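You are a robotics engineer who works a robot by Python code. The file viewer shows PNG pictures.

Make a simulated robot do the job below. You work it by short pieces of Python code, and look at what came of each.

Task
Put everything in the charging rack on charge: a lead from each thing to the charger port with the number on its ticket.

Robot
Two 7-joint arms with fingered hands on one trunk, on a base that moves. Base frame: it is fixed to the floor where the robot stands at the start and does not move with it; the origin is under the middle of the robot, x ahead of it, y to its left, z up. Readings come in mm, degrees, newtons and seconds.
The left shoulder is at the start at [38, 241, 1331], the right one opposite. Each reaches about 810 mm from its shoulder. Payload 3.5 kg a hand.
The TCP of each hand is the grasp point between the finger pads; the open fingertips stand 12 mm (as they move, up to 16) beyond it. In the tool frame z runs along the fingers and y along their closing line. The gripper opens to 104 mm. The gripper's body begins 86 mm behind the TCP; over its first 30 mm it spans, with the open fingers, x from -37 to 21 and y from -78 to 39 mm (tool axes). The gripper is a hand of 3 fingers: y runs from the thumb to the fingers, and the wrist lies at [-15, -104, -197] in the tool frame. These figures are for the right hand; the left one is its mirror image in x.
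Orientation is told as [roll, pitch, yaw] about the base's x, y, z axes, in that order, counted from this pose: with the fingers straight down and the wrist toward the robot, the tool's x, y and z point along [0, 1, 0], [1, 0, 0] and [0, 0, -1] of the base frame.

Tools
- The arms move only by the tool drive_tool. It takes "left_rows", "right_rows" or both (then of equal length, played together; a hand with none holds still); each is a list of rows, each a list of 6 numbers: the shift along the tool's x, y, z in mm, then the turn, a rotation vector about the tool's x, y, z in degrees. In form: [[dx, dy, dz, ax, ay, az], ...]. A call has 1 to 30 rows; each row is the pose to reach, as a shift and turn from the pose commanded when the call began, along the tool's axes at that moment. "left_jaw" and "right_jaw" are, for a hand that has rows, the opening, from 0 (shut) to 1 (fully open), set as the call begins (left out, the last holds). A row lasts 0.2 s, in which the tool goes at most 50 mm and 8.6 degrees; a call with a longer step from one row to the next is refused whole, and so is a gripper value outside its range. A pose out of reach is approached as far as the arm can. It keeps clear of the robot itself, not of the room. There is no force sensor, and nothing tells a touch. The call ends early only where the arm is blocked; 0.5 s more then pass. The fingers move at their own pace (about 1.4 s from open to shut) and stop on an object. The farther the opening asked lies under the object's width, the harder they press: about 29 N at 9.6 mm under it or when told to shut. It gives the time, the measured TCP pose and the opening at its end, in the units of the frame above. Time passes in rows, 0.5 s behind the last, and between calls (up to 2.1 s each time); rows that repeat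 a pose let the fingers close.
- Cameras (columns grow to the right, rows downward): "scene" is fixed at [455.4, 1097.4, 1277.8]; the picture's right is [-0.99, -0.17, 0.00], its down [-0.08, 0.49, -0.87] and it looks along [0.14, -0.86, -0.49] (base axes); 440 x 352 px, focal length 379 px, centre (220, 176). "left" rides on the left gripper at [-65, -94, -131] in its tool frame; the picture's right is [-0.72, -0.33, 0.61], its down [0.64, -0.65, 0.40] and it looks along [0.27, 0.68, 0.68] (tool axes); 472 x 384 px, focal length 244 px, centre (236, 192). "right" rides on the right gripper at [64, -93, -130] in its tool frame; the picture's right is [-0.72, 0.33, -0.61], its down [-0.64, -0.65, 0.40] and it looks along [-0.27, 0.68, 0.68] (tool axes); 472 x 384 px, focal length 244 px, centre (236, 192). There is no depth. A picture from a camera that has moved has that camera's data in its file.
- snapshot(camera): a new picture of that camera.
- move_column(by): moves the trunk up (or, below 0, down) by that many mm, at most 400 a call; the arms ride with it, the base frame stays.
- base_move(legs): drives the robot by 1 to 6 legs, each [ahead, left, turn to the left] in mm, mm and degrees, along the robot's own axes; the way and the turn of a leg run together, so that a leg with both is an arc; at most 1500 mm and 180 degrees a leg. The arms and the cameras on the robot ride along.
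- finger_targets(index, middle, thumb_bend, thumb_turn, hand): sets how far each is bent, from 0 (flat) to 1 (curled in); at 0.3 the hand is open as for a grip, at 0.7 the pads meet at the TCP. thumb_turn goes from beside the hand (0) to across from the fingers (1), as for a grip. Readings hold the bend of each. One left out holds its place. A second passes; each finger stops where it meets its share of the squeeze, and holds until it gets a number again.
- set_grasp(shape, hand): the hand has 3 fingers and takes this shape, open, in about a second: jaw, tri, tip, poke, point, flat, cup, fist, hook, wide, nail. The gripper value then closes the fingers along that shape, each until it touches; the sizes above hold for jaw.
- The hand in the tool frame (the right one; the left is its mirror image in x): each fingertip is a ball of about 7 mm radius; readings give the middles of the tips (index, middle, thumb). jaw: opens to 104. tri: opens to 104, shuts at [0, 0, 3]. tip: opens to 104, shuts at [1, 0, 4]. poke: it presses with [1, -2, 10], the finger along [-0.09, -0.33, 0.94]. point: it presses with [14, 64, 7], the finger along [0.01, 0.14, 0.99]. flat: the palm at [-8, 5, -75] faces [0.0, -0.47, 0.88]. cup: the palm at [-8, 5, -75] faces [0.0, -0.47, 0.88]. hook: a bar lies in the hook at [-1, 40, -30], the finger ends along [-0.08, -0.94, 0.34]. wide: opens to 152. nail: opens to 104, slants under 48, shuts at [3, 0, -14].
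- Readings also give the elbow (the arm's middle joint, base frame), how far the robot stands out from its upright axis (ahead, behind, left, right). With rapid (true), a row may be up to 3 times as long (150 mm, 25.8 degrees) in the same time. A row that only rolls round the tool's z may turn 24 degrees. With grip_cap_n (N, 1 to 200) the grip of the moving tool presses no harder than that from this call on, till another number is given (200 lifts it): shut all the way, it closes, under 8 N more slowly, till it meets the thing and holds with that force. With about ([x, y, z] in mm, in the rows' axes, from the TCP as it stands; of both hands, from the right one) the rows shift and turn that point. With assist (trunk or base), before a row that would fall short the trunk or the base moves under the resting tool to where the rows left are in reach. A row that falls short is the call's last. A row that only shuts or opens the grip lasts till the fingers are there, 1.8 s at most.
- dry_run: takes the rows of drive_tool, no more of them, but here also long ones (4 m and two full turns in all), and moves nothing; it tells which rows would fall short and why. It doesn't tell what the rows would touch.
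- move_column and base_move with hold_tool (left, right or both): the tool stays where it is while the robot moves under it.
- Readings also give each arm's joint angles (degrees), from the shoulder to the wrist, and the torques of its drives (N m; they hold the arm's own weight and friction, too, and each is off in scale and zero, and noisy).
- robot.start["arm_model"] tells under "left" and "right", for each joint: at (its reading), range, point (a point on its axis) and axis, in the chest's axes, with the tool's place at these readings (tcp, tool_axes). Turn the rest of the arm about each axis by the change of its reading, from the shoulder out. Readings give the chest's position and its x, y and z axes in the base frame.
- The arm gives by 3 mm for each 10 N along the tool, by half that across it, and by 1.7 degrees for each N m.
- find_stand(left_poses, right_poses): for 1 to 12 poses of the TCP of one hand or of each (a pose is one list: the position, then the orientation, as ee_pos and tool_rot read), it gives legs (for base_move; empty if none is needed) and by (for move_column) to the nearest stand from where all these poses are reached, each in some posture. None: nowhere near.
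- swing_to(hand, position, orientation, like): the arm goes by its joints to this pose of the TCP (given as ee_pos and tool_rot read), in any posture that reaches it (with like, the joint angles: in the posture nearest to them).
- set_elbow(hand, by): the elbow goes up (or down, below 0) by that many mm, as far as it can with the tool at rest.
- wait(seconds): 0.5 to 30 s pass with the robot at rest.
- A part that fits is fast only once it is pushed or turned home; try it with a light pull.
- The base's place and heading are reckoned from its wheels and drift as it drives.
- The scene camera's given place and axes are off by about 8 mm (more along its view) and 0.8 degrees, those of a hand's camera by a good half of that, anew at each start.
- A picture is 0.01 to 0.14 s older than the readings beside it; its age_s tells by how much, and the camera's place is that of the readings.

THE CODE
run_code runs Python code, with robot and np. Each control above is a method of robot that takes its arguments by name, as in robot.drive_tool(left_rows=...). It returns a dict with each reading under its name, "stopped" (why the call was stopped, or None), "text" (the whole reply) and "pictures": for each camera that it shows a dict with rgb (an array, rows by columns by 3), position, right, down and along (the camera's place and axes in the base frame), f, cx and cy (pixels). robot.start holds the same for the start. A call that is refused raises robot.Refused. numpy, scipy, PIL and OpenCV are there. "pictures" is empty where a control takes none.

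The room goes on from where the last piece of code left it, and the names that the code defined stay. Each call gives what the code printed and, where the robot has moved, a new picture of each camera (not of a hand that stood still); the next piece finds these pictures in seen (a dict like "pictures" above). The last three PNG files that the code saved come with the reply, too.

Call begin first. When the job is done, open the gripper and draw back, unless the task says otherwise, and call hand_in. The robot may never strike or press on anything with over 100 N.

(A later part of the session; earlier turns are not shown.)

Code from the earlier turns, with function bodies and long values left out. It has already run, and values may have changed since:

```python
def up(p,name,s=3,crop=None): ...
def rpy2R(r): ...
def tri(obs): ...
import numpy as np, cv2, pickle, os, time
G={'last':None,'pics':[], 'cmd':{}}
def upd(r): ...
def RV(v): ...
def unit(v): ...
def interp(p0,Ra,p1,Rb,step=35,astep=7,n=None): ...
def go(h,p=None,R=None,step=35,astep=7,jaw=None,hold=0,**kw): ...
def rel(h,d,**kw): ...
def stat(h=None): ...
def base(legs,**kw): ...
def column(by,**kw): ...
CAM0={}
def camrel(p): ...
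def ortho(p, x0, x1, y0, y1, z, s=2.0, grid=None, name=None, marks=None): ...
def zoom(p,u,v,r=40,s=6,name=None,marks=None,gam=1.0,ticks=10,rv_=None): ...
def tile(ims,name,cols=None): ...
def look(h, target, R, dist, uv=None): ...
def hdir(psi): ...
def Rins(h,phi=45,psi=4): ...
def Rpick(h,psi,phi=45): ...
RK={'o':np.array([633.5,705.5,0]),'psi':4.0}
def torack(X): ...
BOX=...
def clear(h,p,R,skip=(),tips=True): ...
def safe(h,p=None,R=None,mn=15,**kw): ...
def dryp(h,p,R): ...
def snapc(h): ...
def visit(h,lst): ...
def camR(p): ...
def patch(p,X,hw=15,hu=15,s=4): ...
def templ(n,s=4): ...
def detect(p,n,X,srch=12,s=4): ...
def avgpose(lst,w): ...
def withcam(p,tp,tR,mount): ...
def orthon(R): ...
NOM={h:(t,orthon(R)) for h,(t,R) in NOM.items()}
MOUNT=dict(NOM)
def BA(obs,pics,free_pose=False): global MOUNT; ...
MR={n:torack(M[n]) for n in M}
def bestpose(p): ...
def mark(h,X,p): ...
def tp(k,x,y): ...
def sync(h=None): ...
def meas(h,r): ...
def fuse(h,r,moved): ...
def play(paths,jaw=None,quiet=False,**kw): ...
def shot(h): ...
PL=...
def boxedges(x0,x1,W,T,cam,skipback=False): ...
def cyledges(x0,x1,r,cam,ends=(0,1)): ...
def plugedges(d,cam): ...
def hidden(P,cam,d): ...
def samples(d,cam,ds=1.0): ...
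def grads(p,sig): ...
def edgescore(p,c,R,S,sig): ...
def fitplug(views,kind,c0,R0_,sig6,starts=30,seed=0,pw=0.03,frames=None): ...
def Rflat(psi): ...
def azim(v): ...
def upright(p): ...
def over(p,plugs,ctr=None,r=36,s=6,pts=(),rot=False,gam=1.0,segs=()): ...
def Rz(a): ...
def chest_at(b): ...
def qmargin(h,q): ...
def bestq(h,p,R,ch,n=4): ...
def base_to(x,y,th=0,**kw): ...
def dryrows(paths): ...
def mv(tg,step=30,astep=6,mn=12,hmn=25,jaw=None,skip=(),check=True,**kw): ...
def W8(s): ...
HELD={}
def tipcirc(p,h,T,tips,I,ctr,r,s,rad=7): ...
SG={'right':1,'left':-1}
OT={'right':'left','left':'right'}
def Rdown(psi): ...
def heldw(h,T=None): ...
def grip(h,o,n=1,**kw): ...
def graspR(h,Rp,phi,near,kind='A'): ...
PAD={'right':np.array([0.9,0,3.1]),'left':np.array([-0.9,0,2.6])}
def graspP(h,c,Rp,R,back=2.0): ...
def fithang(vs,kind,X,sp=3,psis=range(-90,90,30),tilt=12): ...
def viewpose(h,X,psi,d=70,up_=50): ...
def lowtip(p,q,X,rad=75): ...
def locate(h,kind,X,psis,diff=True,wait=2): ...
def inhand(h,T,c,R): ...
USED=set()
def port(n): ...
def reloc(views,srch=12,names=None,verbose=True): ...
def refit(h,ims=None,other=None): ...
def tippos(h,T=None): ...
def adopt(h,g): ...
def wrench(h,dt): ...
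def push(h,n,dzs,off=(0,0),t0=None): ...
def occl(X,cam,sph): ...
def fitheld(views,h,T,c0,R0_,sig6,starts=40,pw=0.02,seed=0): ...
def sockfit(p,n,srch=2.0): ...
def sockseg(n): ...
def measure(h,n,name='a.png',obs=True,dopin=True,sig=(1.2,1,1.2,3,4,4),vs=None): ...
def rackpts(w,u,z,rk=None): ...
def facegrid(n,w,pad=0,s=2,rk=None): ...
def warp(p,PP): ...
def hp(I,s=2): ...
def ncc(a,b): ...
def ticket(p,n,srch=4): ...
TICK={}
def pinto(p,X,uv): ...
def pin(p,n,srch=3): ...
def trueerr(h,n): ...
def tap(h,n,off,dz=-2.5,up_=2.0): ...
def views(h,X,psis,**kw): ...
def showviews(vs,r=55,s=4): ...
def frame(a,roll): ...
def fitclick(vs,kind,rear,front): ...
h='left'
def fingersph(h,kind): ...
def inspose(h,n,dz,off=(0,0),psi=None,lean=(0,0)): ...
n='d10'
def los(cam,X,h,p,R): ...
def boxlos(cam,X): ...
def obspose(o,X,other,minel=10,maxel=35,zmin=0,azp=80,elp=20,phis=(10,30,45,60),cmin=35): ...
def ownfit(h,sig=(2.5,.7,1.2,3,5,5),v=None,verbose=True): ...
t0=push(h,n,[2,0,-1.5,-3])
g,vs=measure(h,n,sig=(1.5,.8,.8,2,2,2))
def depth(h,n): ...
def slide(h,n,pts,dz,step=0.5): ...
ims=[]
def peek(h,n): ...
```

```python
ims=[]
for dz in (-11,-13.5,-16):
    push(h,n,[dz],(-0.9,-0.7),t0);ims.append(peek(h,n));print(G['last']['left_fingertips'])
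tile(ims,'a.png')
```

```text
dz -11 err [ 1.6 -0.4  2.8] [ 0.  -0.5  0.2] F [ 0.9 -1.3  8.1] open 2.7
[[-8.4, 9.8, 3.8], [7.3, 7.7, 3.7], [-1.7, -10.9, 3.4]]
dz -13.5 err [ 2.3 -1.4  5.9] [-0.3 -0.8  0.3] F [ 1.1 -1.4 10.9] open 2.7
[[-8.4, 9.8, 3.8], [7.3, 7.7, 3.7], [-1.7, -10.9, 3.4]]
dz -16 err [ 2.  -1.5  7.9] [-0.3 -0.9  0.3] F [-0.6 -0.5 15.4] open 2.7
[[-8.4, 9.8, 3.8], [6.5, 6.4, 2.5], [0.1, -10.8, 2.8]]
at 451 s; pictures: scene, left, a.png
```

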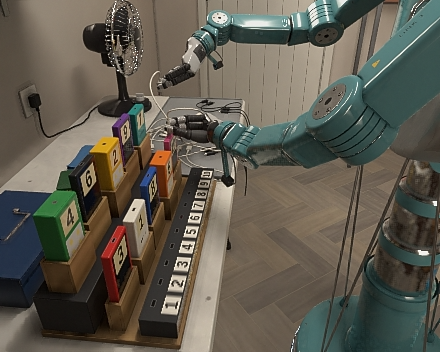

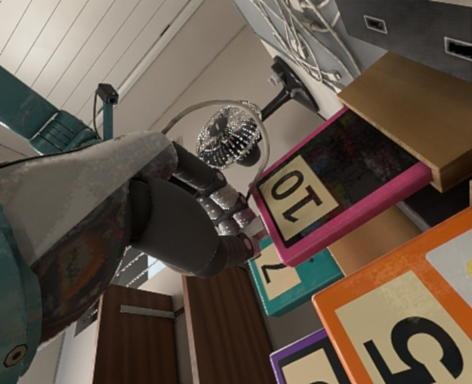

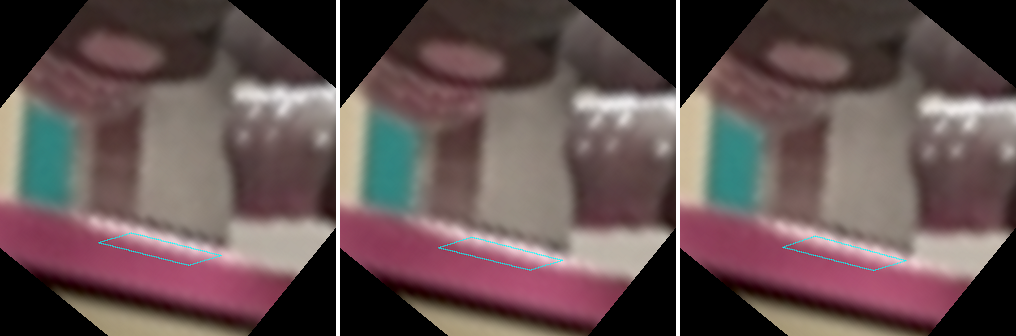

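```python
ims=[]
for dz in (-9,-5.5):
    push(h,n,[dz],(-0.4,-0.3),t0);ims.append(peek(h,n))
push(h,n,[-8.5],(-0.4,-0.3),t0)
r=grip(h,0.3);G['contact'][h]=False;G['nosock']=False;HELD.pop(h);USED.add(n);ims.append(peek(h,n))
mv({h:(G['cmd'][h][0]-45*hdir(RK['psi'])+[0,0,3],None)},step=10,mn=0);ims.append(peek(h,n))
ims.append(over(shot('right'),[],port(n)+[0,0,12],r=21,s=8,rot=True,gam=.75))
tile(ims,'a.png',3)
```

```text
dz -9 err [ 1.2 -0.9  1.6] [-0.1 -0.4  0.2] F [ 3.6 -3.2  3.9] open 2.4
dz -5.5 err [ 1.4 -0.5 -1.9] [ 0.1 -0.   0.1] F [ 4.3 -3.4 -2. ] open 2.4
dz -8.5 err [ 1.7 -0.6  1. ] [ 0.  -0.3  0.3] F [-0.3  0.1  3.4] open 2.4
at 456 s; pictures: scene, left, a.png
```

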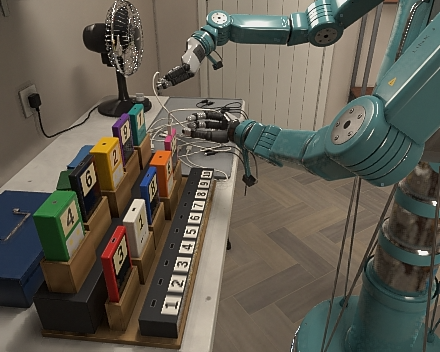

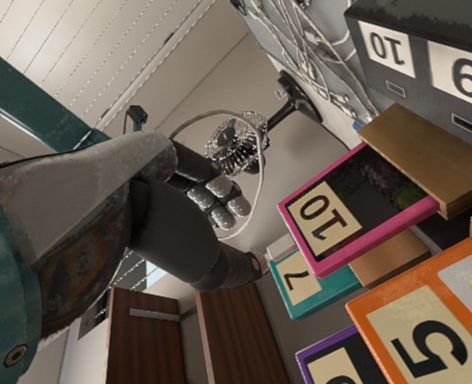

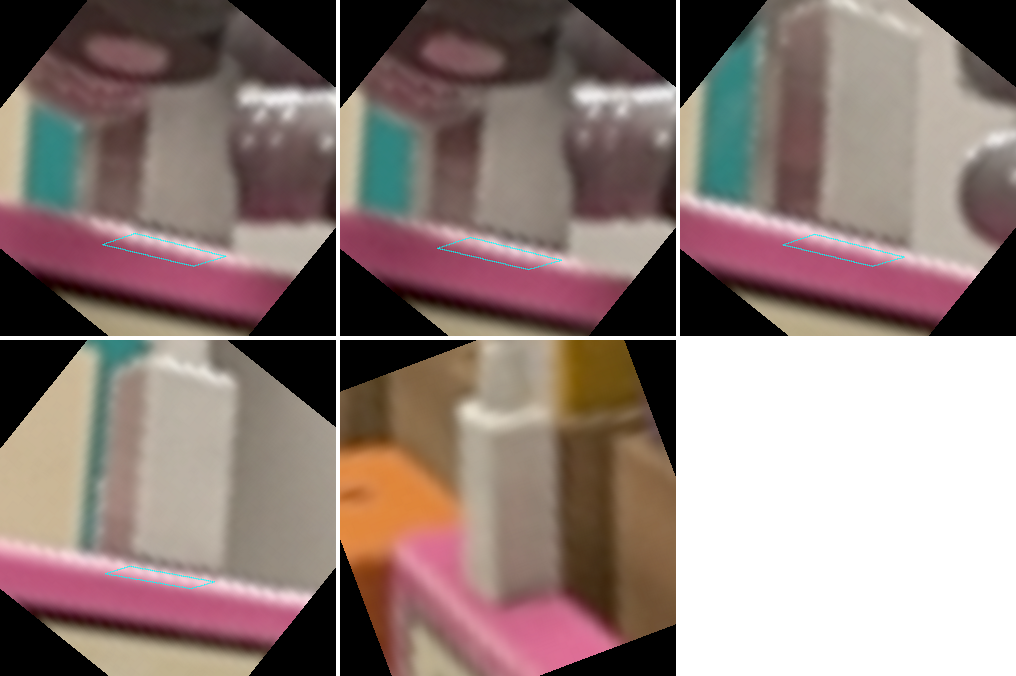

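```python
h,n='right','p10';grip('left',0.05)
mv({'left':[(G['cmd']['left'][0]+[-40,40,20],None),([600,470,960],Rins('left',30,4))]},step=20)
v=ownfit(h,(1.5,.7,1.2,3,4,4))
ps=inspose(h,n,4);ob=obspose('left',port(n),ps,minel=18,maxel=40,azp=65,elp=26,cmin=25)
mv({h:[([690,190,960],Rins(h,45,4)),([620,240,920],ps[1]),(ps[0]+[-15,0,60],ps[1]),(ps[0]+[0,0,20],ps[1])]},step=20,mn=5)
mv({'left':[(ob[0]+[-30,0,20],ob[1]),ob]},step=20)
mv({h:inspose(h,n,10)},step=5,mn=0)
g,vs=measure(h,n,sig=(1.2,1,1.2,3,4,4));print(inhand(h,vs[0]['T'],g[0],g[1]))
```

```text
right {'fwd': 4.0, 'y': 0.1, 'n': 3.4, 'phi': 35.8, 'skew': -2.2, 'roll': 6.4} 1.82
obs [645.86 427.56 925.67] el,az,D,clr,hh,los,phi,dps [27, 66, 320, 28, 82, 11, 30, 15]
no pin in left
p10 tip(w,u,z) [-0.54 -0.71 11.98] pred [-0.4 -0.1 10.1] lean(w,u) 2.6 -0.8 yaw 1.1 sc 2.0 pins [[-0.5, 0.9, 0.9], [0.0]]
{'fwd': 2.3, 'y': 0.5, 'n': 2.6, 'phi': 38.5, 'skew': -1.8, 'roll': 5.2}
at 466 s; pictures: scene, right, left, a.png
```

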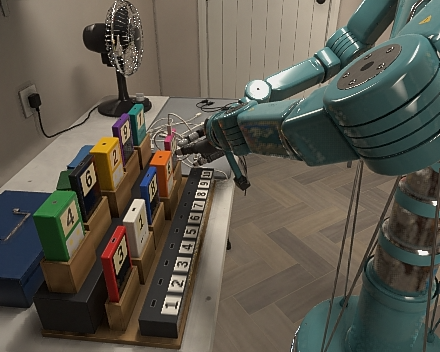

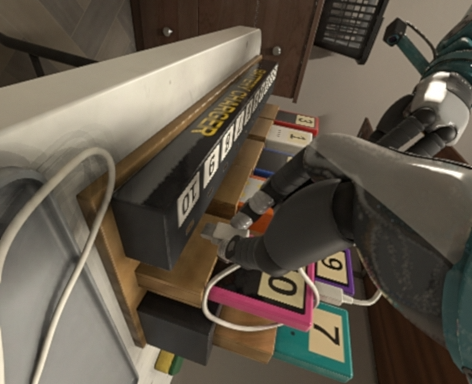

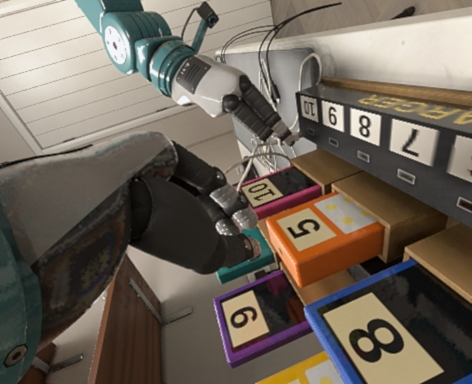

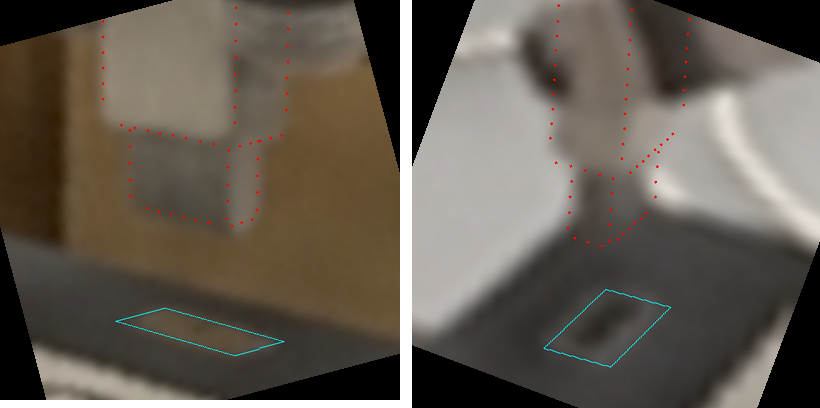

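```python
PL['A']['tl']=9.0
g,vs=measure(h,n,sig=(1,1,1,2,2,2),name=None,vs=[shot(h),shot('left')]);adopt(h,g)
mv({h:inspose(h,n,4)},step=3,mn=0);g,vs=measure(h,n,sig=(.6,.6,.6,1.5,1.5,1.5),name=None);adopt(h,g)
G['contact'][h]=True;G['nosock']=True
def peek2(h,n,z=12):
    return [over(shot(k),[],port(n)+[0,0,z],r=26 if k==h else 17,s=6 if k==h else 9,rot=True,gam=.75,segs=sockseg(n)) for k in (h,OT[h])]
t0=push(h,n,[1.5,0]);ims=[]
for dz in (-2.5,-5,-7.5):
    ov=-dz-1;push(h,n,[dz],(0.15*ov,0.33*ov),t0);ims+=peek2(h,n)
tile(ims[0::2]+ims[1::2],'a.png',3)
```

```text
no pin in left
p10 tip(w,u,z) [-0.53 -0.67 11.32] pred [-0.4 -0.1  9.4] lean(w,u) 2.3 -0.5 yaw 0.9 sc 2.0 pins [[-0.5, 0.9, 0.9], [0.0]]
p10 tip(w,u,z) [0.18 1.34 3.34] pred [ 0. -0.  4.] lean(w,u) 0.1 0.6 yaw 0.1 sc 1.8 pins [[-0.0, 0.1, 0.2], [-0.5, -0.1, -0.3]]
dz 1.5 err [-1.5  1.2  0.4] [-0.  -0.1  0.3] F [0. 0. 0.] open 6.7
dz 0 err [-0.2  0.8  0.4] [-0.  -0.1  0.3] F [-0.1 -0.1  0.2] open 6.7
dz -2.5 err [-0.2  0.8  1.4] [-0.1 -0.2  0.2] F [-0.8 -0.5  2.5] open 6.7
dz -5 err [-1.2  1.6  2.7] [ 0.2 -0.2  0.1] F [1.5 2.  1.9] open 6.7
dz -7.5 err [-0.2  2.3  4.3] [ 0.2 -0.4  0.2] F [-2.3  0.3  8. ] open 6.8
at 470 s; pictures: scene, right, a.png
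```

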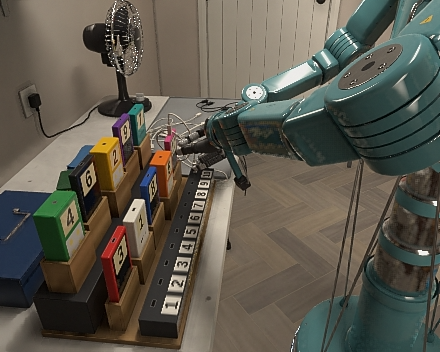

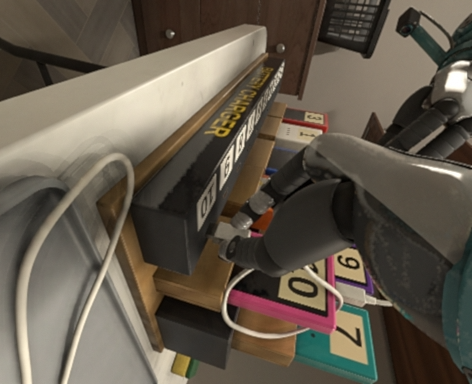

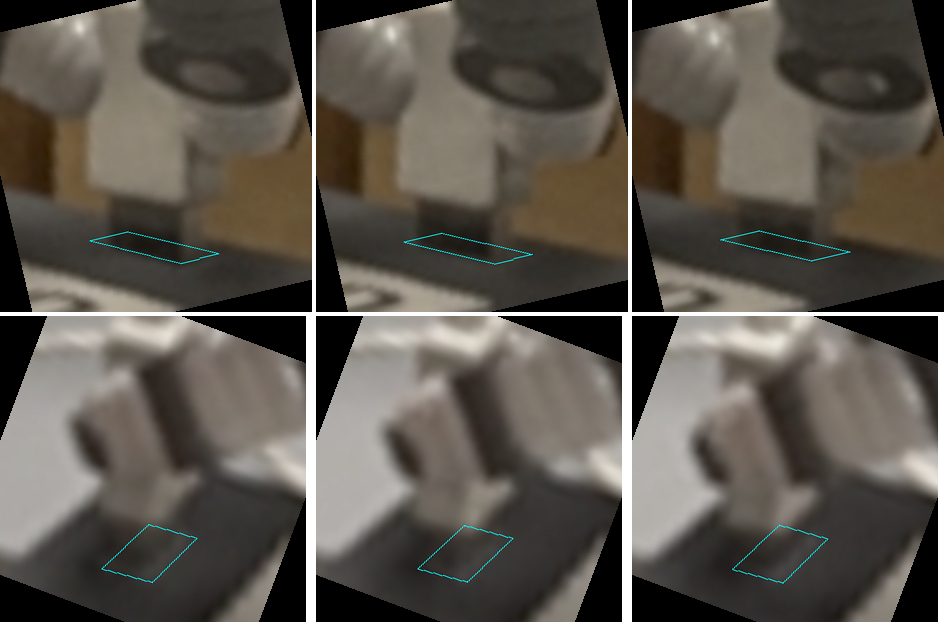

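```python
ims=[]
for dz,ov in ((-10,8),(-12.5,9),(-15,9.5)):
    push(h,n,[dz],(0.15*ov,0.33*ov),t0);ims+=peek2(h,n)
tile(ims[0::2]+ims[1::2],'a.png',3)
```

```text
dz -10 err [-0.5  3.2  6.1] [ 0.3 -0.4  0.3] F [-1.2  3.  10. ] open 6.8
dz -12.5 err [0.4 2.7 6.1] [ 0.5 -0.5  0.3] F [-2.9  2.1 13.1] open 7.2
dz -15 err [-0.6  3.   7.8] [ 0.5 -0.6  0.3] F [-3.3  1.3 15.1] open 7.3
at 472 s; pictures: scene, right, a.png
```

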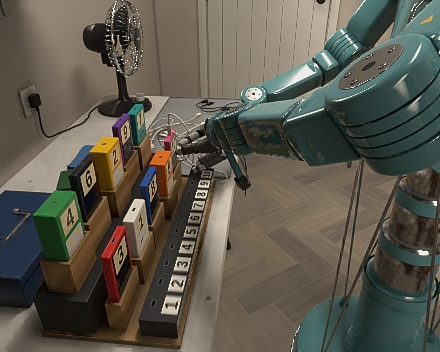

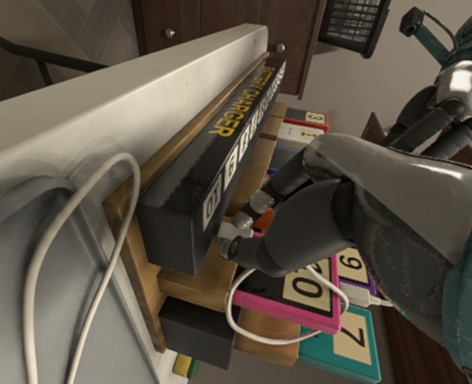

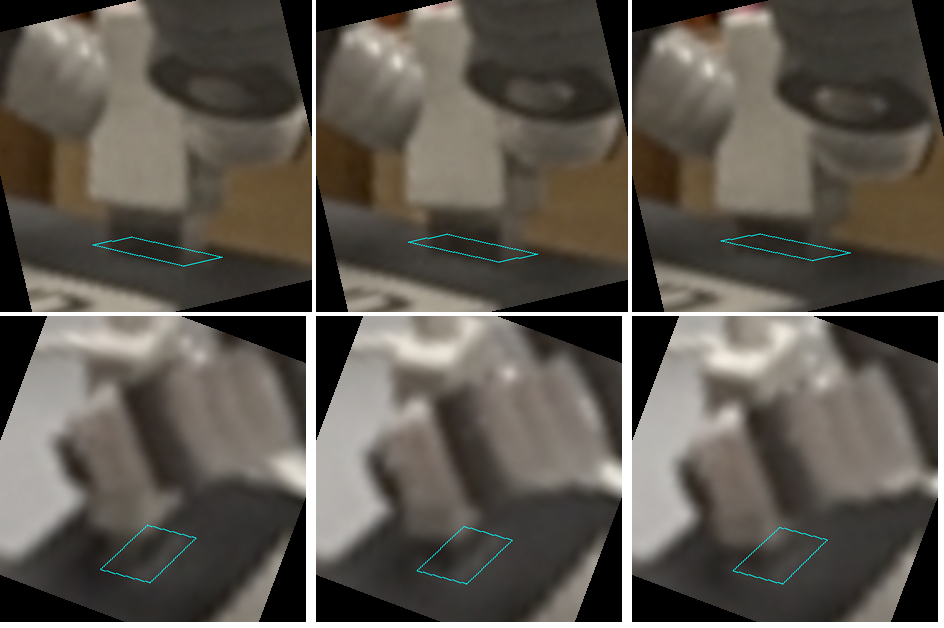

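```python
grip(h,0.0,grip_cap_n=200);ims=[]
for dz,off in ((-15,(-0.8,3.2)),(-17.5,(-0.8,3.8)),(-20,(-0.8,4.3))):
    push(h,n,[dz],off,t0);ims+=peek2(h,n)
tile(ims[0::2]+ims[1::2],'a.png',3)
```

```text
dz -15 err [0.8 1.4 4.5] [ 0.3 -0.5  0.2] F [1.1 1.4 6.9] open 6.4
dz -17.5 err [0.8 3.2 5.7] [ 0.4 -0.6  0.3] F [-2.   0.2 12.5] open 6.4
dz -20 err [0.7 2.6 9. ] [ 0.5 -0.7  0.3] F [ 0.5  2.3 13.9] open 6.4
at 475 s; pictures: scene, right, a.png
```

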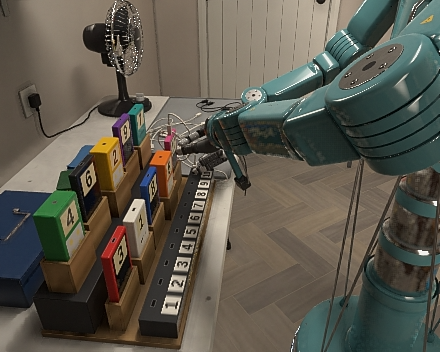

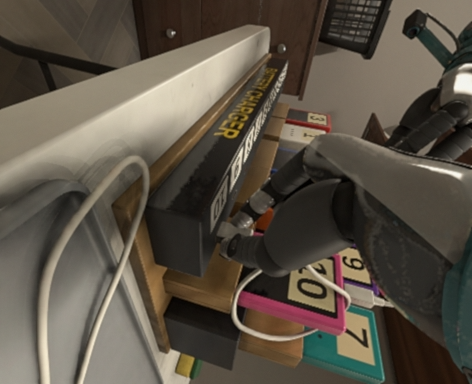

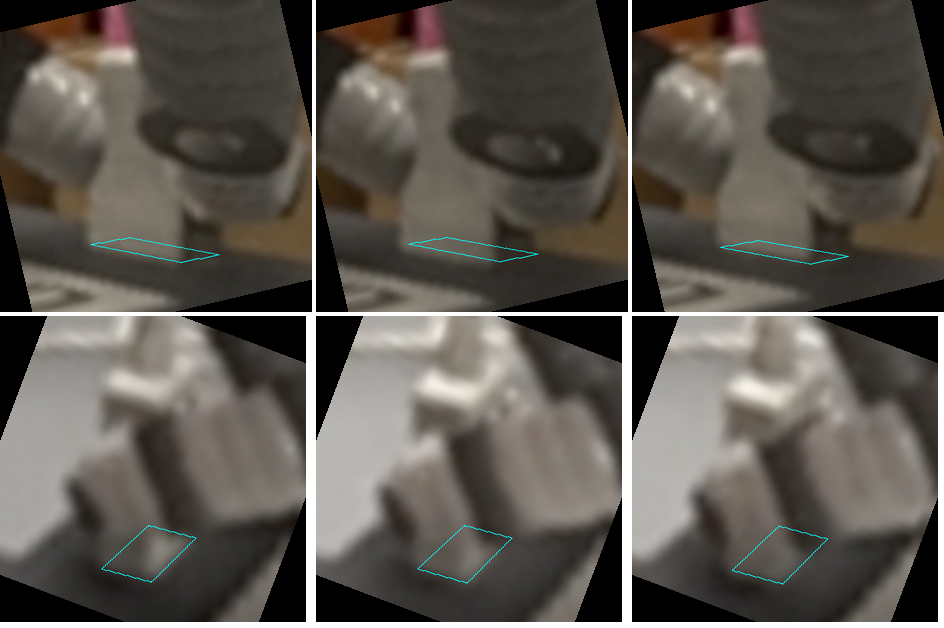

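```python
push(h,n,[-14],(0,1.2),t0);push(h,n,[-9.5],(0,0),t0);ims=peek2(h,n);push(h,n,[-12],(0,0.3),t0)
grip(h,0.3);G['contact'][h]=False;G['nosock']=False;HELD.pop(h);USED.add(n)
p0=G['cmd'][h][0]
mv({h:[(p0-30*hdir(RK['psi'])+[0,0,12],None),(p0-70*hdir(RK['psi'])+[0,0,40],None)]},step=10,mn=0);ims+=peek2(h,n)
tile(ims,'a.png',4)
mv({h:([560,230,930],Rins(h,45,4)),'left':([560,470,950],Rins('left',45,4))})
```

```text
dz -14 err [-0.  -0.4  1.7] [ 0.2 -0.4  0.1] F [-0.3 -0.5  6.7] open 6.4
dz -9.5 err [-0.6 -2.   0.4] [-0.2 -0.2  0.1] F [ 1.9 -0.8 -1.1] open 5.8
dz -12 err [-0.5 -1.6  2.5] [-0.  -0.4  0.2] F [ 0.9 -3.2  4.1] open 5.8
at 482 s; pictures: scene, right, left, a.png
```

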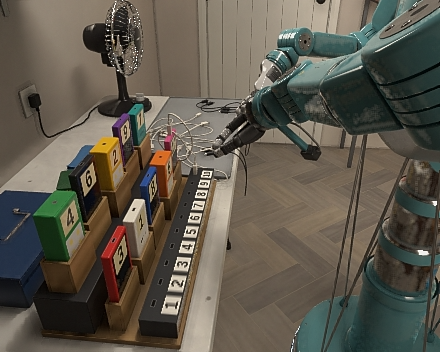

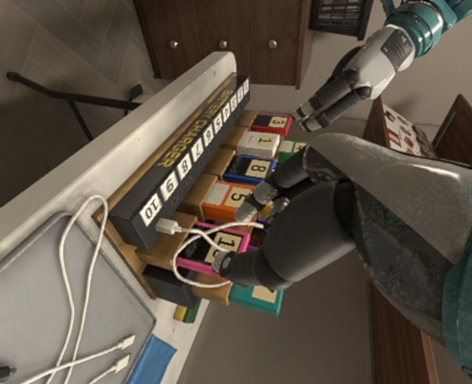

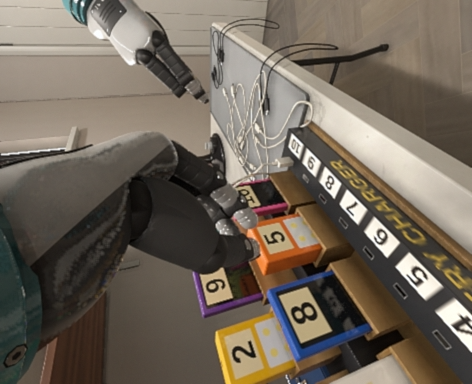

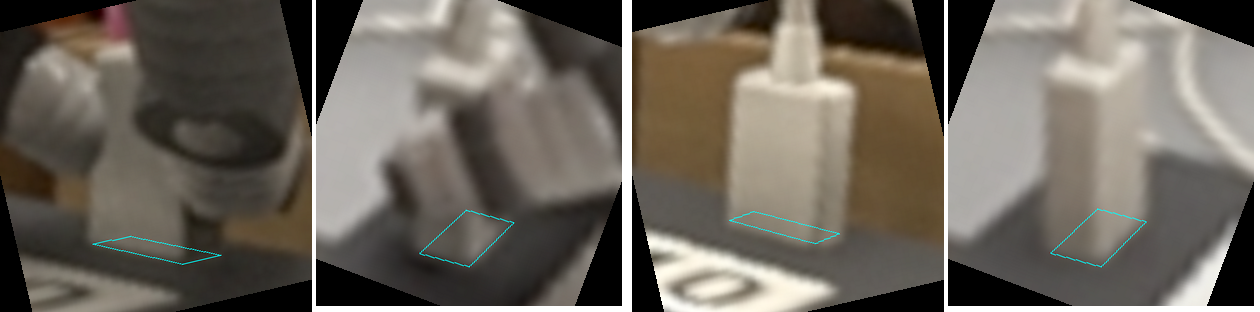

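```python
def savest():
    pickle.dump(dict(MR=MR,MOUNT=MOUNT,NOM=NOM,RK=RK,CAM0=CAM0,PL=PL,USED=USED,TICK=TICK,PAD=PAD),open('/workdir/state.pkl','wb'))
savest()
open('/workdir/notes.txt','w').write('''libs /workdir/lib*.py exec in order. done: d10-p10.
mat z=745, plug centre z 749. mouth captures ~1mm, force 10-15N, keep upright. tip pinch phi45: offset u by SG*0.33*overtravel, w 0.
''')
mv({'right':([660,130,1040],rpy2R([0,20,15])),'left':([640,480,1040],rpy2R([0,15,-10]))})
l=shot('left');r_=shot('right');up(l,'a.png',2,crop=(172,0,472,384));up(r_,'b.png',2,crop=(0,0,330,384))
```

```text
at 486 s; pictures: scene, right, left, a.png, b.png
```

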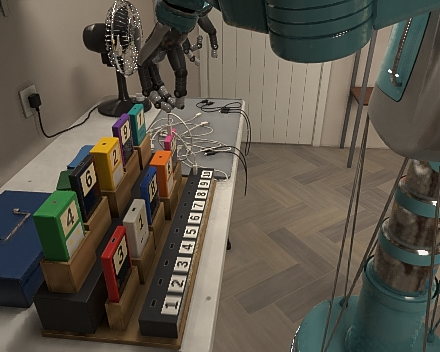

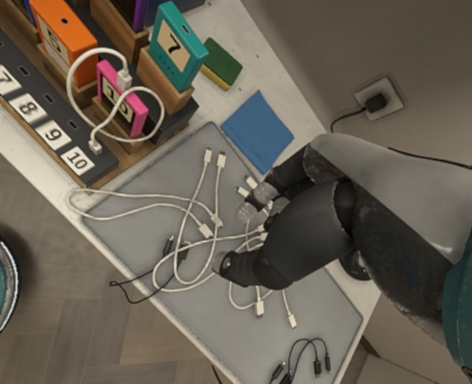

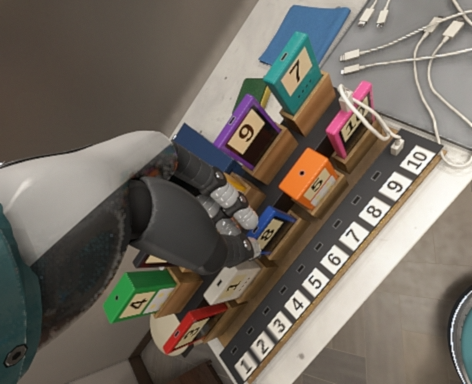

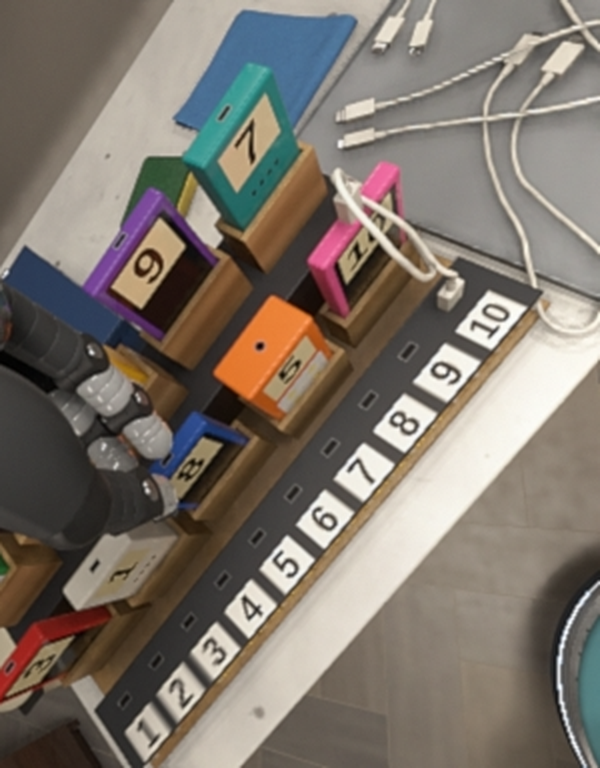

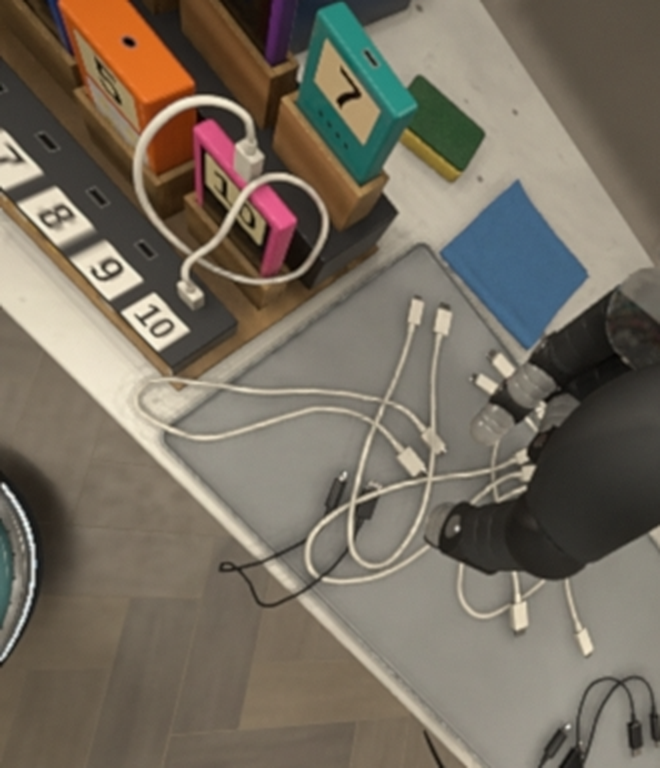

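```python
BOX['loop10']=([0,360,790],[90,480,1010])
mv({'right':([650,130,1070],rpy2R([0,10,0])),'left':([640,480,1080],rpy2R([0,15,-10]))})
base_to(240,-20);stat()
upd(robot.set_grasp(shape='nail',hand='right'));upd(robot.set_grasp(shape='tip',hand='left'));grip('left',0.06);r=grip('right',0.25);print(r['right_fingertips'])
mv({'right':([720,-190,960],rpy2R([0,0,0]))})
pw=look('left',np.array([720,-190,950.]),Rins('left',20,-45),250,(320,170));print(pw)
mv({'left':(pw,Rins('left',20,-45))});l=shot('left');T=G['cmd']['right']
I=over(l,[],T[0]+[0,0,25],r=60,s=6,gam=.7,rot=True,segs=[(T[0]+[-50,0,z],T[0]+[50,0,z]) for z in (7,17,27)]+[(T[0]+[x,0,0],T[0]+[x,0,30]) for x in (-40,-20,0,20,40)]);I.save('a.png');print(l['position']-T[0])
```

```text
left [ 754.7  121.4 1080.8] [ 0.  14.9 -9.9] open 4.7 err [0. 0. 0.] [0. 0. 0.] q [ 80.  34. -74.  96.  63. -84.  48.]
right [ 767.  -230.1 1069.9] [ 0.2 10.2  0.8] open 33.6 err [0. 0. 0.] [0. 0. 0.] q [  44.   14.  -16.  101.   18. -109.   19.]
base [245.7, -21.2, 0.3] chest [265.0, -22.2, 1313.8] [0.9983, 0.0066, -0.0576] out [580.0, 240.0, 456.0, 371.0] t 490.2
[[1.8, 20.1, -13.9], [-8.6, -3.9, -47.0], [1.8, -22.2, -14.7]]
[ 729.81 -122.77 1042.99]
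Traceback (most recent call last):
  File "code100", line 8, in <module>
    mv({'left':(pw,Rins('left',20,-45))});l=shot('left');T=G['cmd']['right']
    ~~^^^^^^^^^^^^^^^^^^^^^^^^^^^^^^^^^^^
Exception: hands 7
at 498 s; pictures: scene, right, left
```

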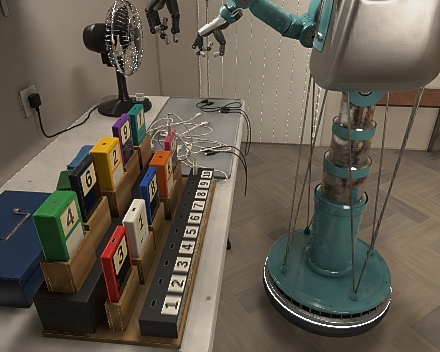

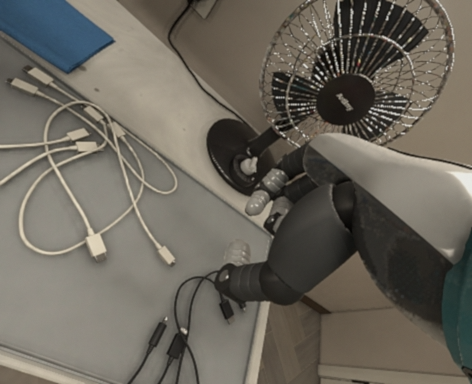

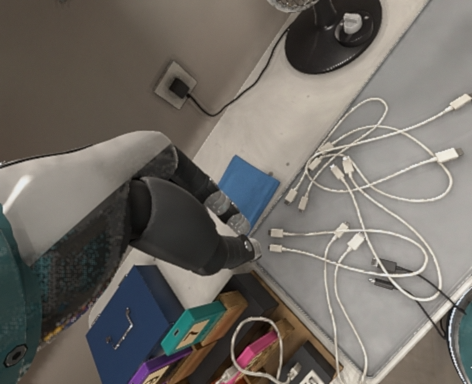

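```python
l0=shot('left');ortho(l0,560,920,-270,270,750,2.3,50,'b.png')
Rv=Rins('left',15,-45);pw=look('left',np.array([720,-190,975.]),Rv,330,(250,110));print(pw)
mv({'left':(pw,Rv)});l=shot('left');T=G['cmd']['right']
I=over(l,[],T[0]+[0,0,25],r=45,s=7,gam=.7,rot=True,segs=[(T[0]+[-50,0,z],T[0]+[50,0,z]) for z in (7,17,27)]+[(T[0]+[x,0,0],T[0]+[x,0,30]) for x in (-40,-20,0,20,40)]);I.save('a.png');print(l['position']-T[0])
```

```text
[ 826.1   -38.46 1046.75]
[ 71.23 325.74  57.96]
at 503 s; pictures: scene, left, b.png, a.png
```

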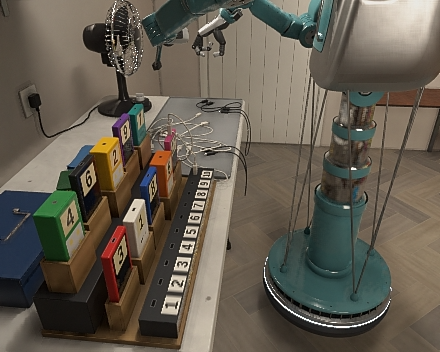

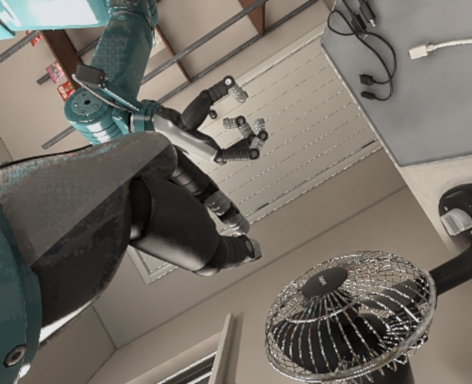

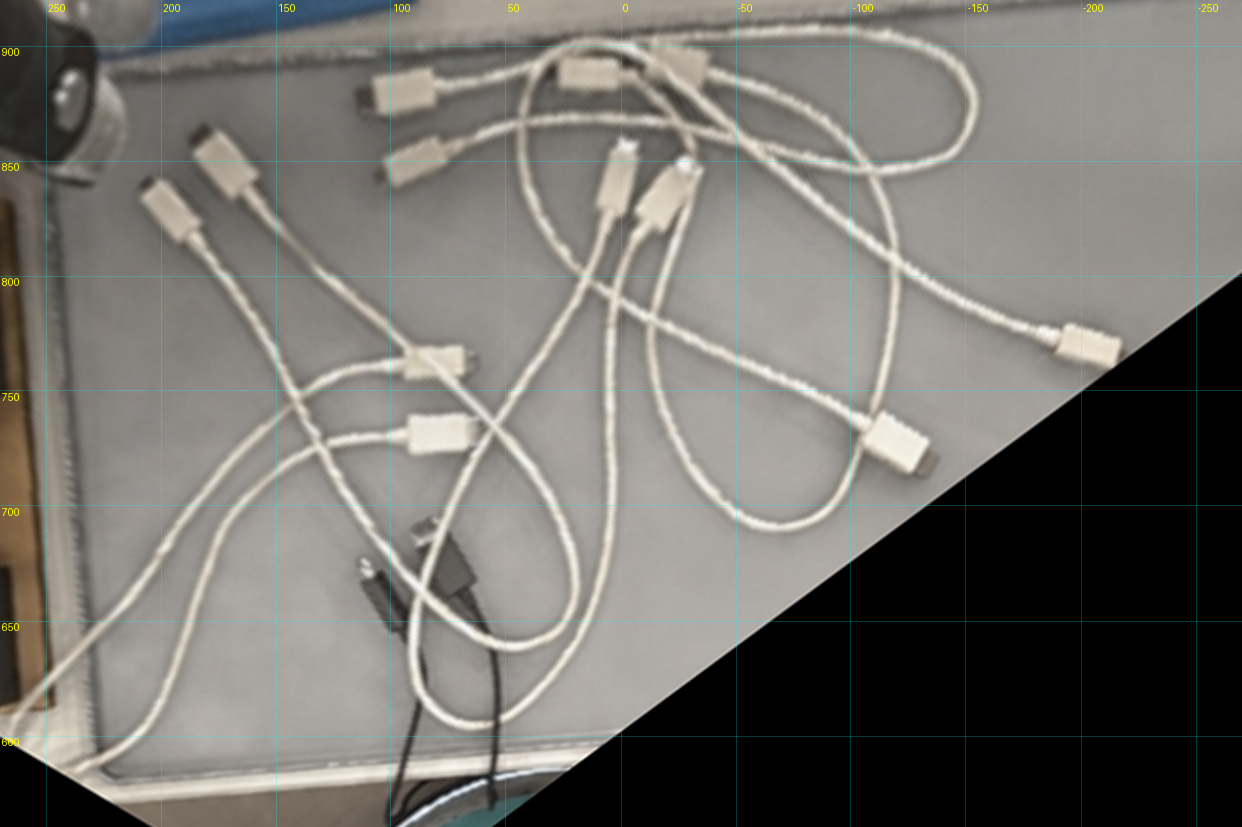

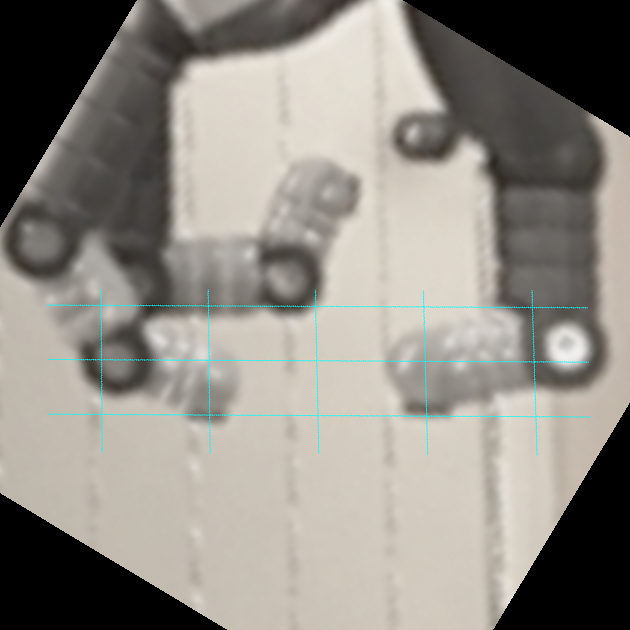

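```python
lib19=r'''
def stand_for(h,p,R,xs=(240,300),dys=(-60,40,140,240,340),ths=(0,)):
    b0=G['last']['robot x, y, heading'];L=[]
    for th in ths:
      for x in xs:
        for dy in dys:
            b=(x,p[1]+SG[h]*dy,th);m,q=bestq(h,p,R,chest_at(b),3)
            L.append((min(m,22)-np.hypot(b[0]-b0[0],b[1]-b0[1])/80-abs(th)/10,m,b,q))
    L.sort(key=lambda t:-t[0]);print('stand',L[0][1:]);return L[0][2]
def views(h,X,psis,**kw):
    vs=[]
    for ps in psis:
        for k in (1,.75,.5):
            try: mv({h:viewpose(h,X,ps*k,**kw)});break
            except Exception as e:
                if k==.5 or not str(e).startswith(('dry','hands','clear')): raise
        W8(1.5);vs.append(shot(h))
    return vs
def showviews(vs,r=55,s=4):
    tile([zoom(p,190 if p['cam']=='right' else 282,275,r,s,ticks=10,gam=.8) for p in vs],'a.png')
def frame(a,roll):
    a=unit(a);w=unit(np.cross(a,[1,0,0.05]));return np.array([a,w,np.cross(a,w)]).T@RV([roll,0,0])
def fitclick(vs,kind,rear,front,name='a.png'):
    A,e1=tri([(p,*u) for p,u in zip(vs,rear)]);B,e2=tri([(p,*u) for p,u in zip(vs,front)]);k=0 if kind=='B' else 1
    res=[fitplug(vs,kind,(A+B)/2,frame(B-A,r),[1.5,1.2,1.2,12*k,5,5],10,pw=0.02) for r in (range(0,180,30) if k else [0,0])]
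    c,R,sc=max(res,key=lambda r:r[2]);f=fitplug(vs,kind,c,R,[1,1,1,6*k,3,3],14,pw=0.01)
    n=f[1][:,2]*np.sign(f[1][0,2]);print(kind,'L %.1f'%np.linalg.norm(B-A),e1,e2,'c',f[0],'axis',f[1][:,0],'az %.0f'%azim(n),[float(r[2]) for r in res],f[2])
    if name: tile([over(p,[(kind,f[0],f[1])],r=26,s=6) for p in vs],name)
    return f
def peek2(h,n,z=12):
    return [over(shot(k),[],port(n)+[0,0,z],r=26 if k==h else 17,s=6 if k==h else 9,rot=True,gam=.75,segs=sockseg(n)) for k in (h,OT[h])]
def push(h,n,dzs,off=(0,0),t0=None):
    for dz in dzs:
        p,R=inspose(h,n,dz,off);r=go(h,p,R,step=1.5)
        t=np.array(r[h+'_joint torques']);t0=t if t0 is None else t0
        print('dz',dz,'err',(G['meas'][h][0]-p).round(1),'F',wrench(h,t-t0).round(0),'open',r[h+'_opening'])
    return t0
MATZ=745.
def pickview(h,kind,c,psi,phi):
    c=np.array([c[0],c[1],MATZ+PL[kind]['T']/2]);R=Rpick(h,psi,phi)
    mv({h:[(c+[0,0,110],R),(c+[0,0,38]-18*hdir(psi),R)]},jaw={h:0.06},mn=5);v=shot(h)
    f=fitplug([v],kind,c,Rflat(psi),[3,3,0,0,0,6],40);print('plug',f[0],round(azim(f[1][:,0]),1),f[2]);return f,v
def pickclose(h,kind,f,phi,cap=6,side=0.,back=1.):
    psi=azim(f[1][:,0]);R=Rpick(h,psi,phi);ball=f[0]-back*f[1][:,0]+side*f[1][:,1];ball[2]=MATZ+7.3;tg=ball-R@PAD[h]
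    mv({h:(tg+[0,0,16],R)},jaw={h:(PL[kind]['W']+6.5)/104},mn=-20,step=10);go(h,tg+[0,0,4],R,step=4)
    G['contact'][h]=True;t0=np.array(G['last'][h+'_joint torques'])
    r=go(h,tg+[0,0,-0.5],R,step=1.5);print('touch err',(G['meas'][h][0]-G['cmd'][h][0]).round(1),'F',wrench(h,np.array(r[h+'_joint torques'])-t0).round(0));v0=shot(h)
    r=grip(h,0.0,grip_cap_n=cap);W8(.5);print(G['last'][h+'_opening'],G['last'][h+'_fingertips'][0::2])
    r=rel(h,[0,0,35],step=6);G['contact'][h]=False;print(r[h+'_opening'],r[h+'_fingertips'][0::2]);v=shot(h)
    return [over(v0,[(kind,f[0],f[1])],r=30,s=5,gam=.8),over(v,[(kind,f[0]+[0,0,35],f[1])],r=30,s=5,gam=.8)]
'''
open('/workdir/lib19.py','w').write(lib19); exec(lib19)
upd(robot.set_grasp(shape='tip',hand='right'));grip('right',0.06)
mv({'left':([720,150,1120],rpy2R([-25,0,-20])),'right':([700,-220,1120],rpy2R([25,0,-10]))})
column(-90);stat()
c3=np.array([851,172,749.]);R=Rpick('right',40,25);print(clear('right',c3+[0,0,5],R,skip=('table',)))
b=stand_for('right',c3,R)
ch=chest_at((185,-50,0))
for roll in (90,115,135): print(roll,[(yw,bestq('right',[660,-70,1440],rpy2R([roll,0,yw]),ch,4)[0]) for yw in (-70,-45,-20,5,30,55)])
```

```text
left [ 719.1  149.3 1030.3] [-25.1   0.1 -20.1] open 5.8 err [0. 0. 0.] [0. 0. 0.] q [ 74.  62. -66. 115.  81. -54.  40.]
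right [ 699.7 -219.6 1030.4] [24.7 -0.1 -9.8] open 5.9 err [0. 0. 0.] [0. 0. 0.] q [  29.   20.   -2.  134.   33. -108.   44.]
base [245.7, -21.5, 0.3] chest [284.0, -21.5, 1222.8] [0.9936, 0.0067, -0.113] out [537.0, 240.0, 565.0, 407.0] t 513.8
(-11.3, 'loop10', 8)
stand (25, (300, np.float64(212.0), 0), array([ 36,   2, -56,  69, -17, -74, 116]))
90 [(-70, -1), (-45, 8), (-20, 22), (5, 36), (30, 41), (55, 20)]
115 [(-70, 9), (-45, 16), (-20, 15), (5, 27), (30, 40), (55, 26)]
135 [(-70, 15), (-45, 15), (-20, 18), (5, 24), (30, 39), (55, 24)]
at 514 s; pictures: scene, right, left
```

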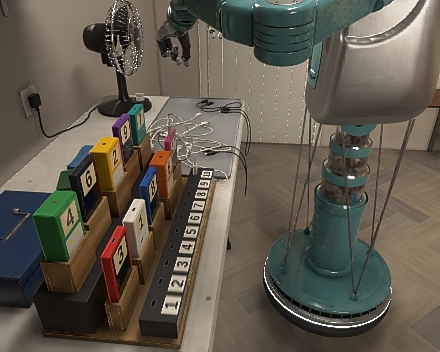

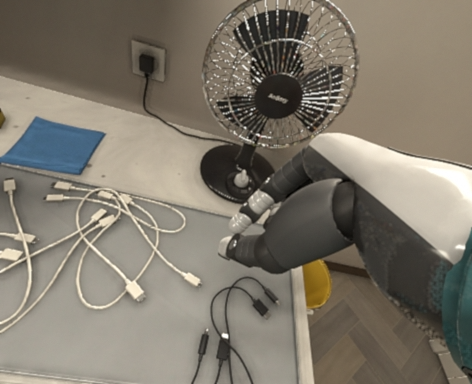

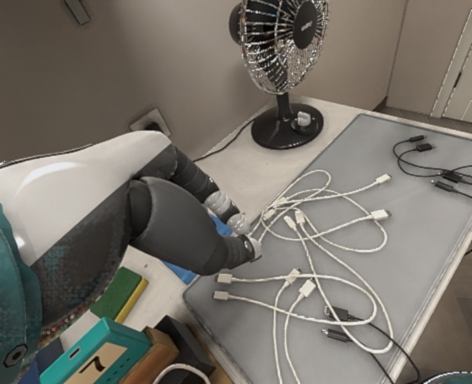

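```python
BOX['loop10']=([0,360,790],[90,458,1000])
mv({'left':([720,200,1180],rpy2R([-60,0,0])),'right':([720,-200,1000],Rpick('right',70,30))})
base_to(290,235);h='right'
f,v=pickview(h,'A',c3,40,30);stat()
over(v,[('A',f[0],f[1])],r=45,s=5).save('a.png')
```

```text
plug [848.11 174.67 748.9 ] 40.9 2.49
left [ 764.7  460.3 1178.9] [-59.9  -0.2   0.1] open 5.8 err [ 0.1 -0.2  0.4] [0. 0. 0.] q [ 71.  80. -53. 117. 111. -38.  49.]
right [838.2 160.4 786.3] [ 30.    0.  -50.3] open 5.9 err [ 0.25 -0.01 -0.15] [ 0.   -0.   -0.08] q [ 28.   7. -45.  86. -21. -74. 108.]
base [288.3, 240.5, 0.4] chest [327.3, 238.6, 1224.5] [0.9935, 0.0075, -0.1135] out [571.0, 240.0, 601.0, 328.0] t 520.4
at 520 s; pictures: scene, right, left, a.png
```

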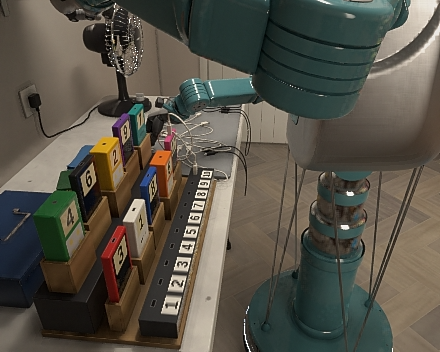

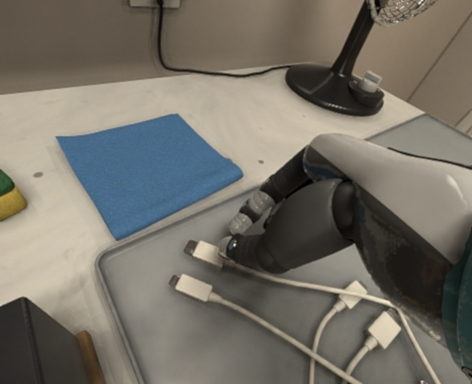

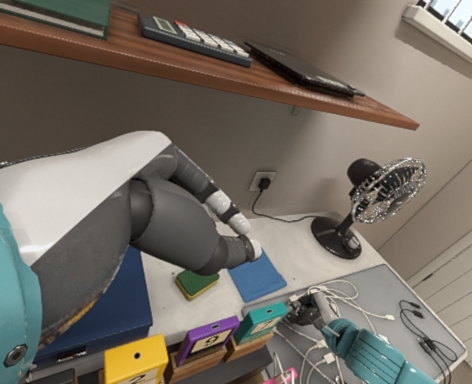

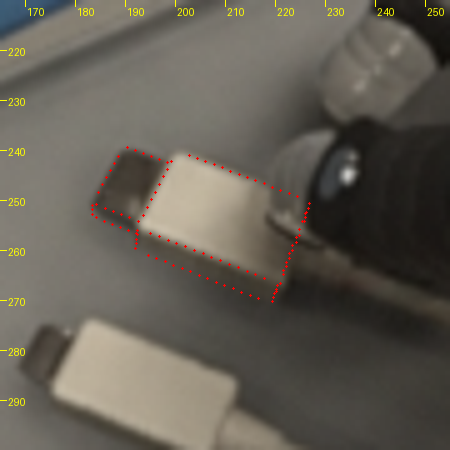

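```python
ims=pickclose(h,'A',f,30,cap=8,side=-0.8);tile(ims,'a.png')
```

```text
touch err [ 1.1 -0.6  3.2] F [-1.  0.  4.]
12.6 [[1.3, 12.2, 4.3], [0.8, -14.0, 2.9]]
10.8 [[1.3, 12.8, 4.2], [-0.3, -13.4, 3.5]]
at 527 s; pictures: scene, right, a.png
```

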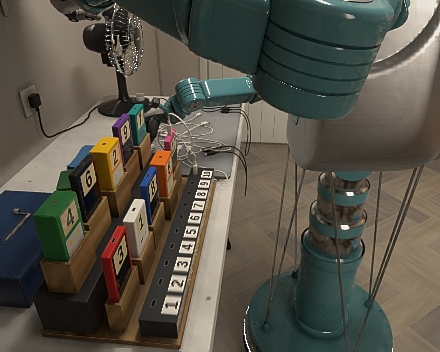

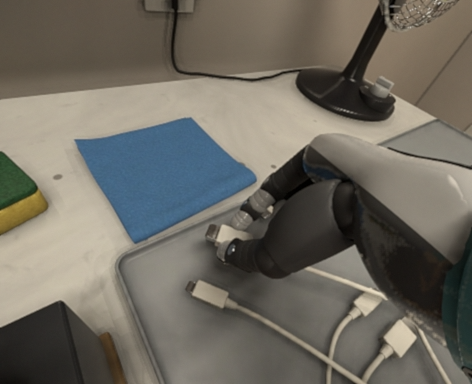

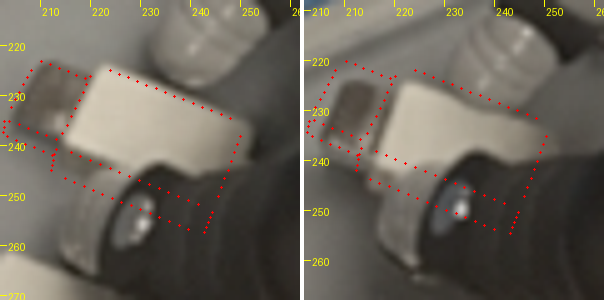

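```python
mv({h:[([830,140,860],None),([790,60,960],Rpick(h,60,30))]},step=15,mn=0);print(G['last']['right_opening'])
base([[-90,-190,0]],hold_tool='right');print(G['last']['robot x, y, heading'],G['last']['right_opening'])
mv({'left':([640,260,1080],Rins('left',45,0))})
mv({h:[([740,20,1120],rpy2R([60,0,-15])),([700,10,1300],rpy2R([100,0,-5]))]},step=20)
mv({h:([680,10,1430],rpy2R([110,0,0]))},step=10);stat()
mv({'left':([620,150,980],Rins('left',45,-15))});W8(2);l=shot('left')
```

```text
10.9
[198.3, 49.2, 0.7] 10.9
left [ 640.3  260.1 1080.4] [ 44.9  -0.1 -90.1] open 5.8 err [ 0.23 -0.2   0.1 ] [-0.17 -0.05  0.05] q [ 64.  78. -52. 137.  78. -44. -45.]
right [ 679.3    9.3 1429.5] [110.   -0.1   0.1] open 0.0 err [-0.32 -0.32 -0.23] [ 0.   -0.05  0.05] q [ 64.  14. -13. 120.  52. -57. 112.]
base [198.3, 49.2, 0.7] chest [238.9, 46.8, 1223.9] [0.9935, 0.0094, -0.1138] out [523.0, 240.0, 599.0, 368.0] t 547.5
at 551 s; pictures: scene, right, left
```

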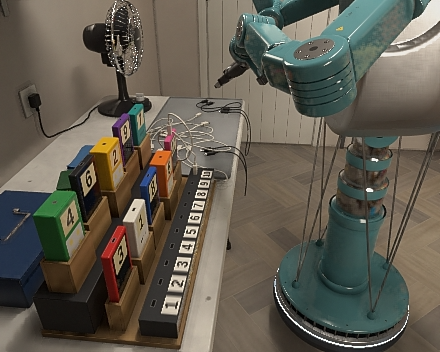

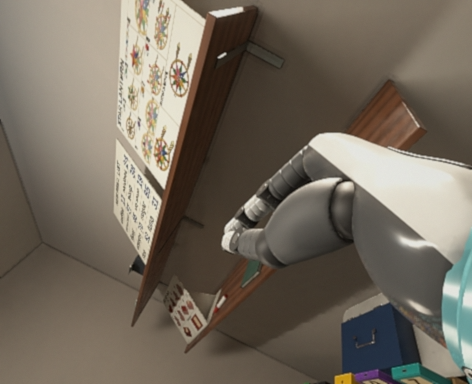

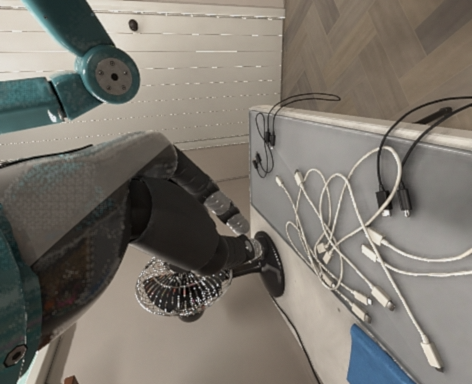

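```python
mv({'left':([680,170,1040],rpy2R([-10,20,0])),'right':[([720,-100,1280],rpy2R([80,0,-10])),([720,-170,1100],rpy2R([40,10,0])),([700,-190,980],rpy2R([10,25,0]))]})
def survey(hs=('left',),box=(560,920,-370,270),s=2.0):
    for k,nm in zip(hs,('a.png','b.png')): ortho(shot(k),*box,750,s,50,nm)
survey(('left','right'))
```

```text
at 559 s; pictures: scene, right, left, a.png, b.png
```

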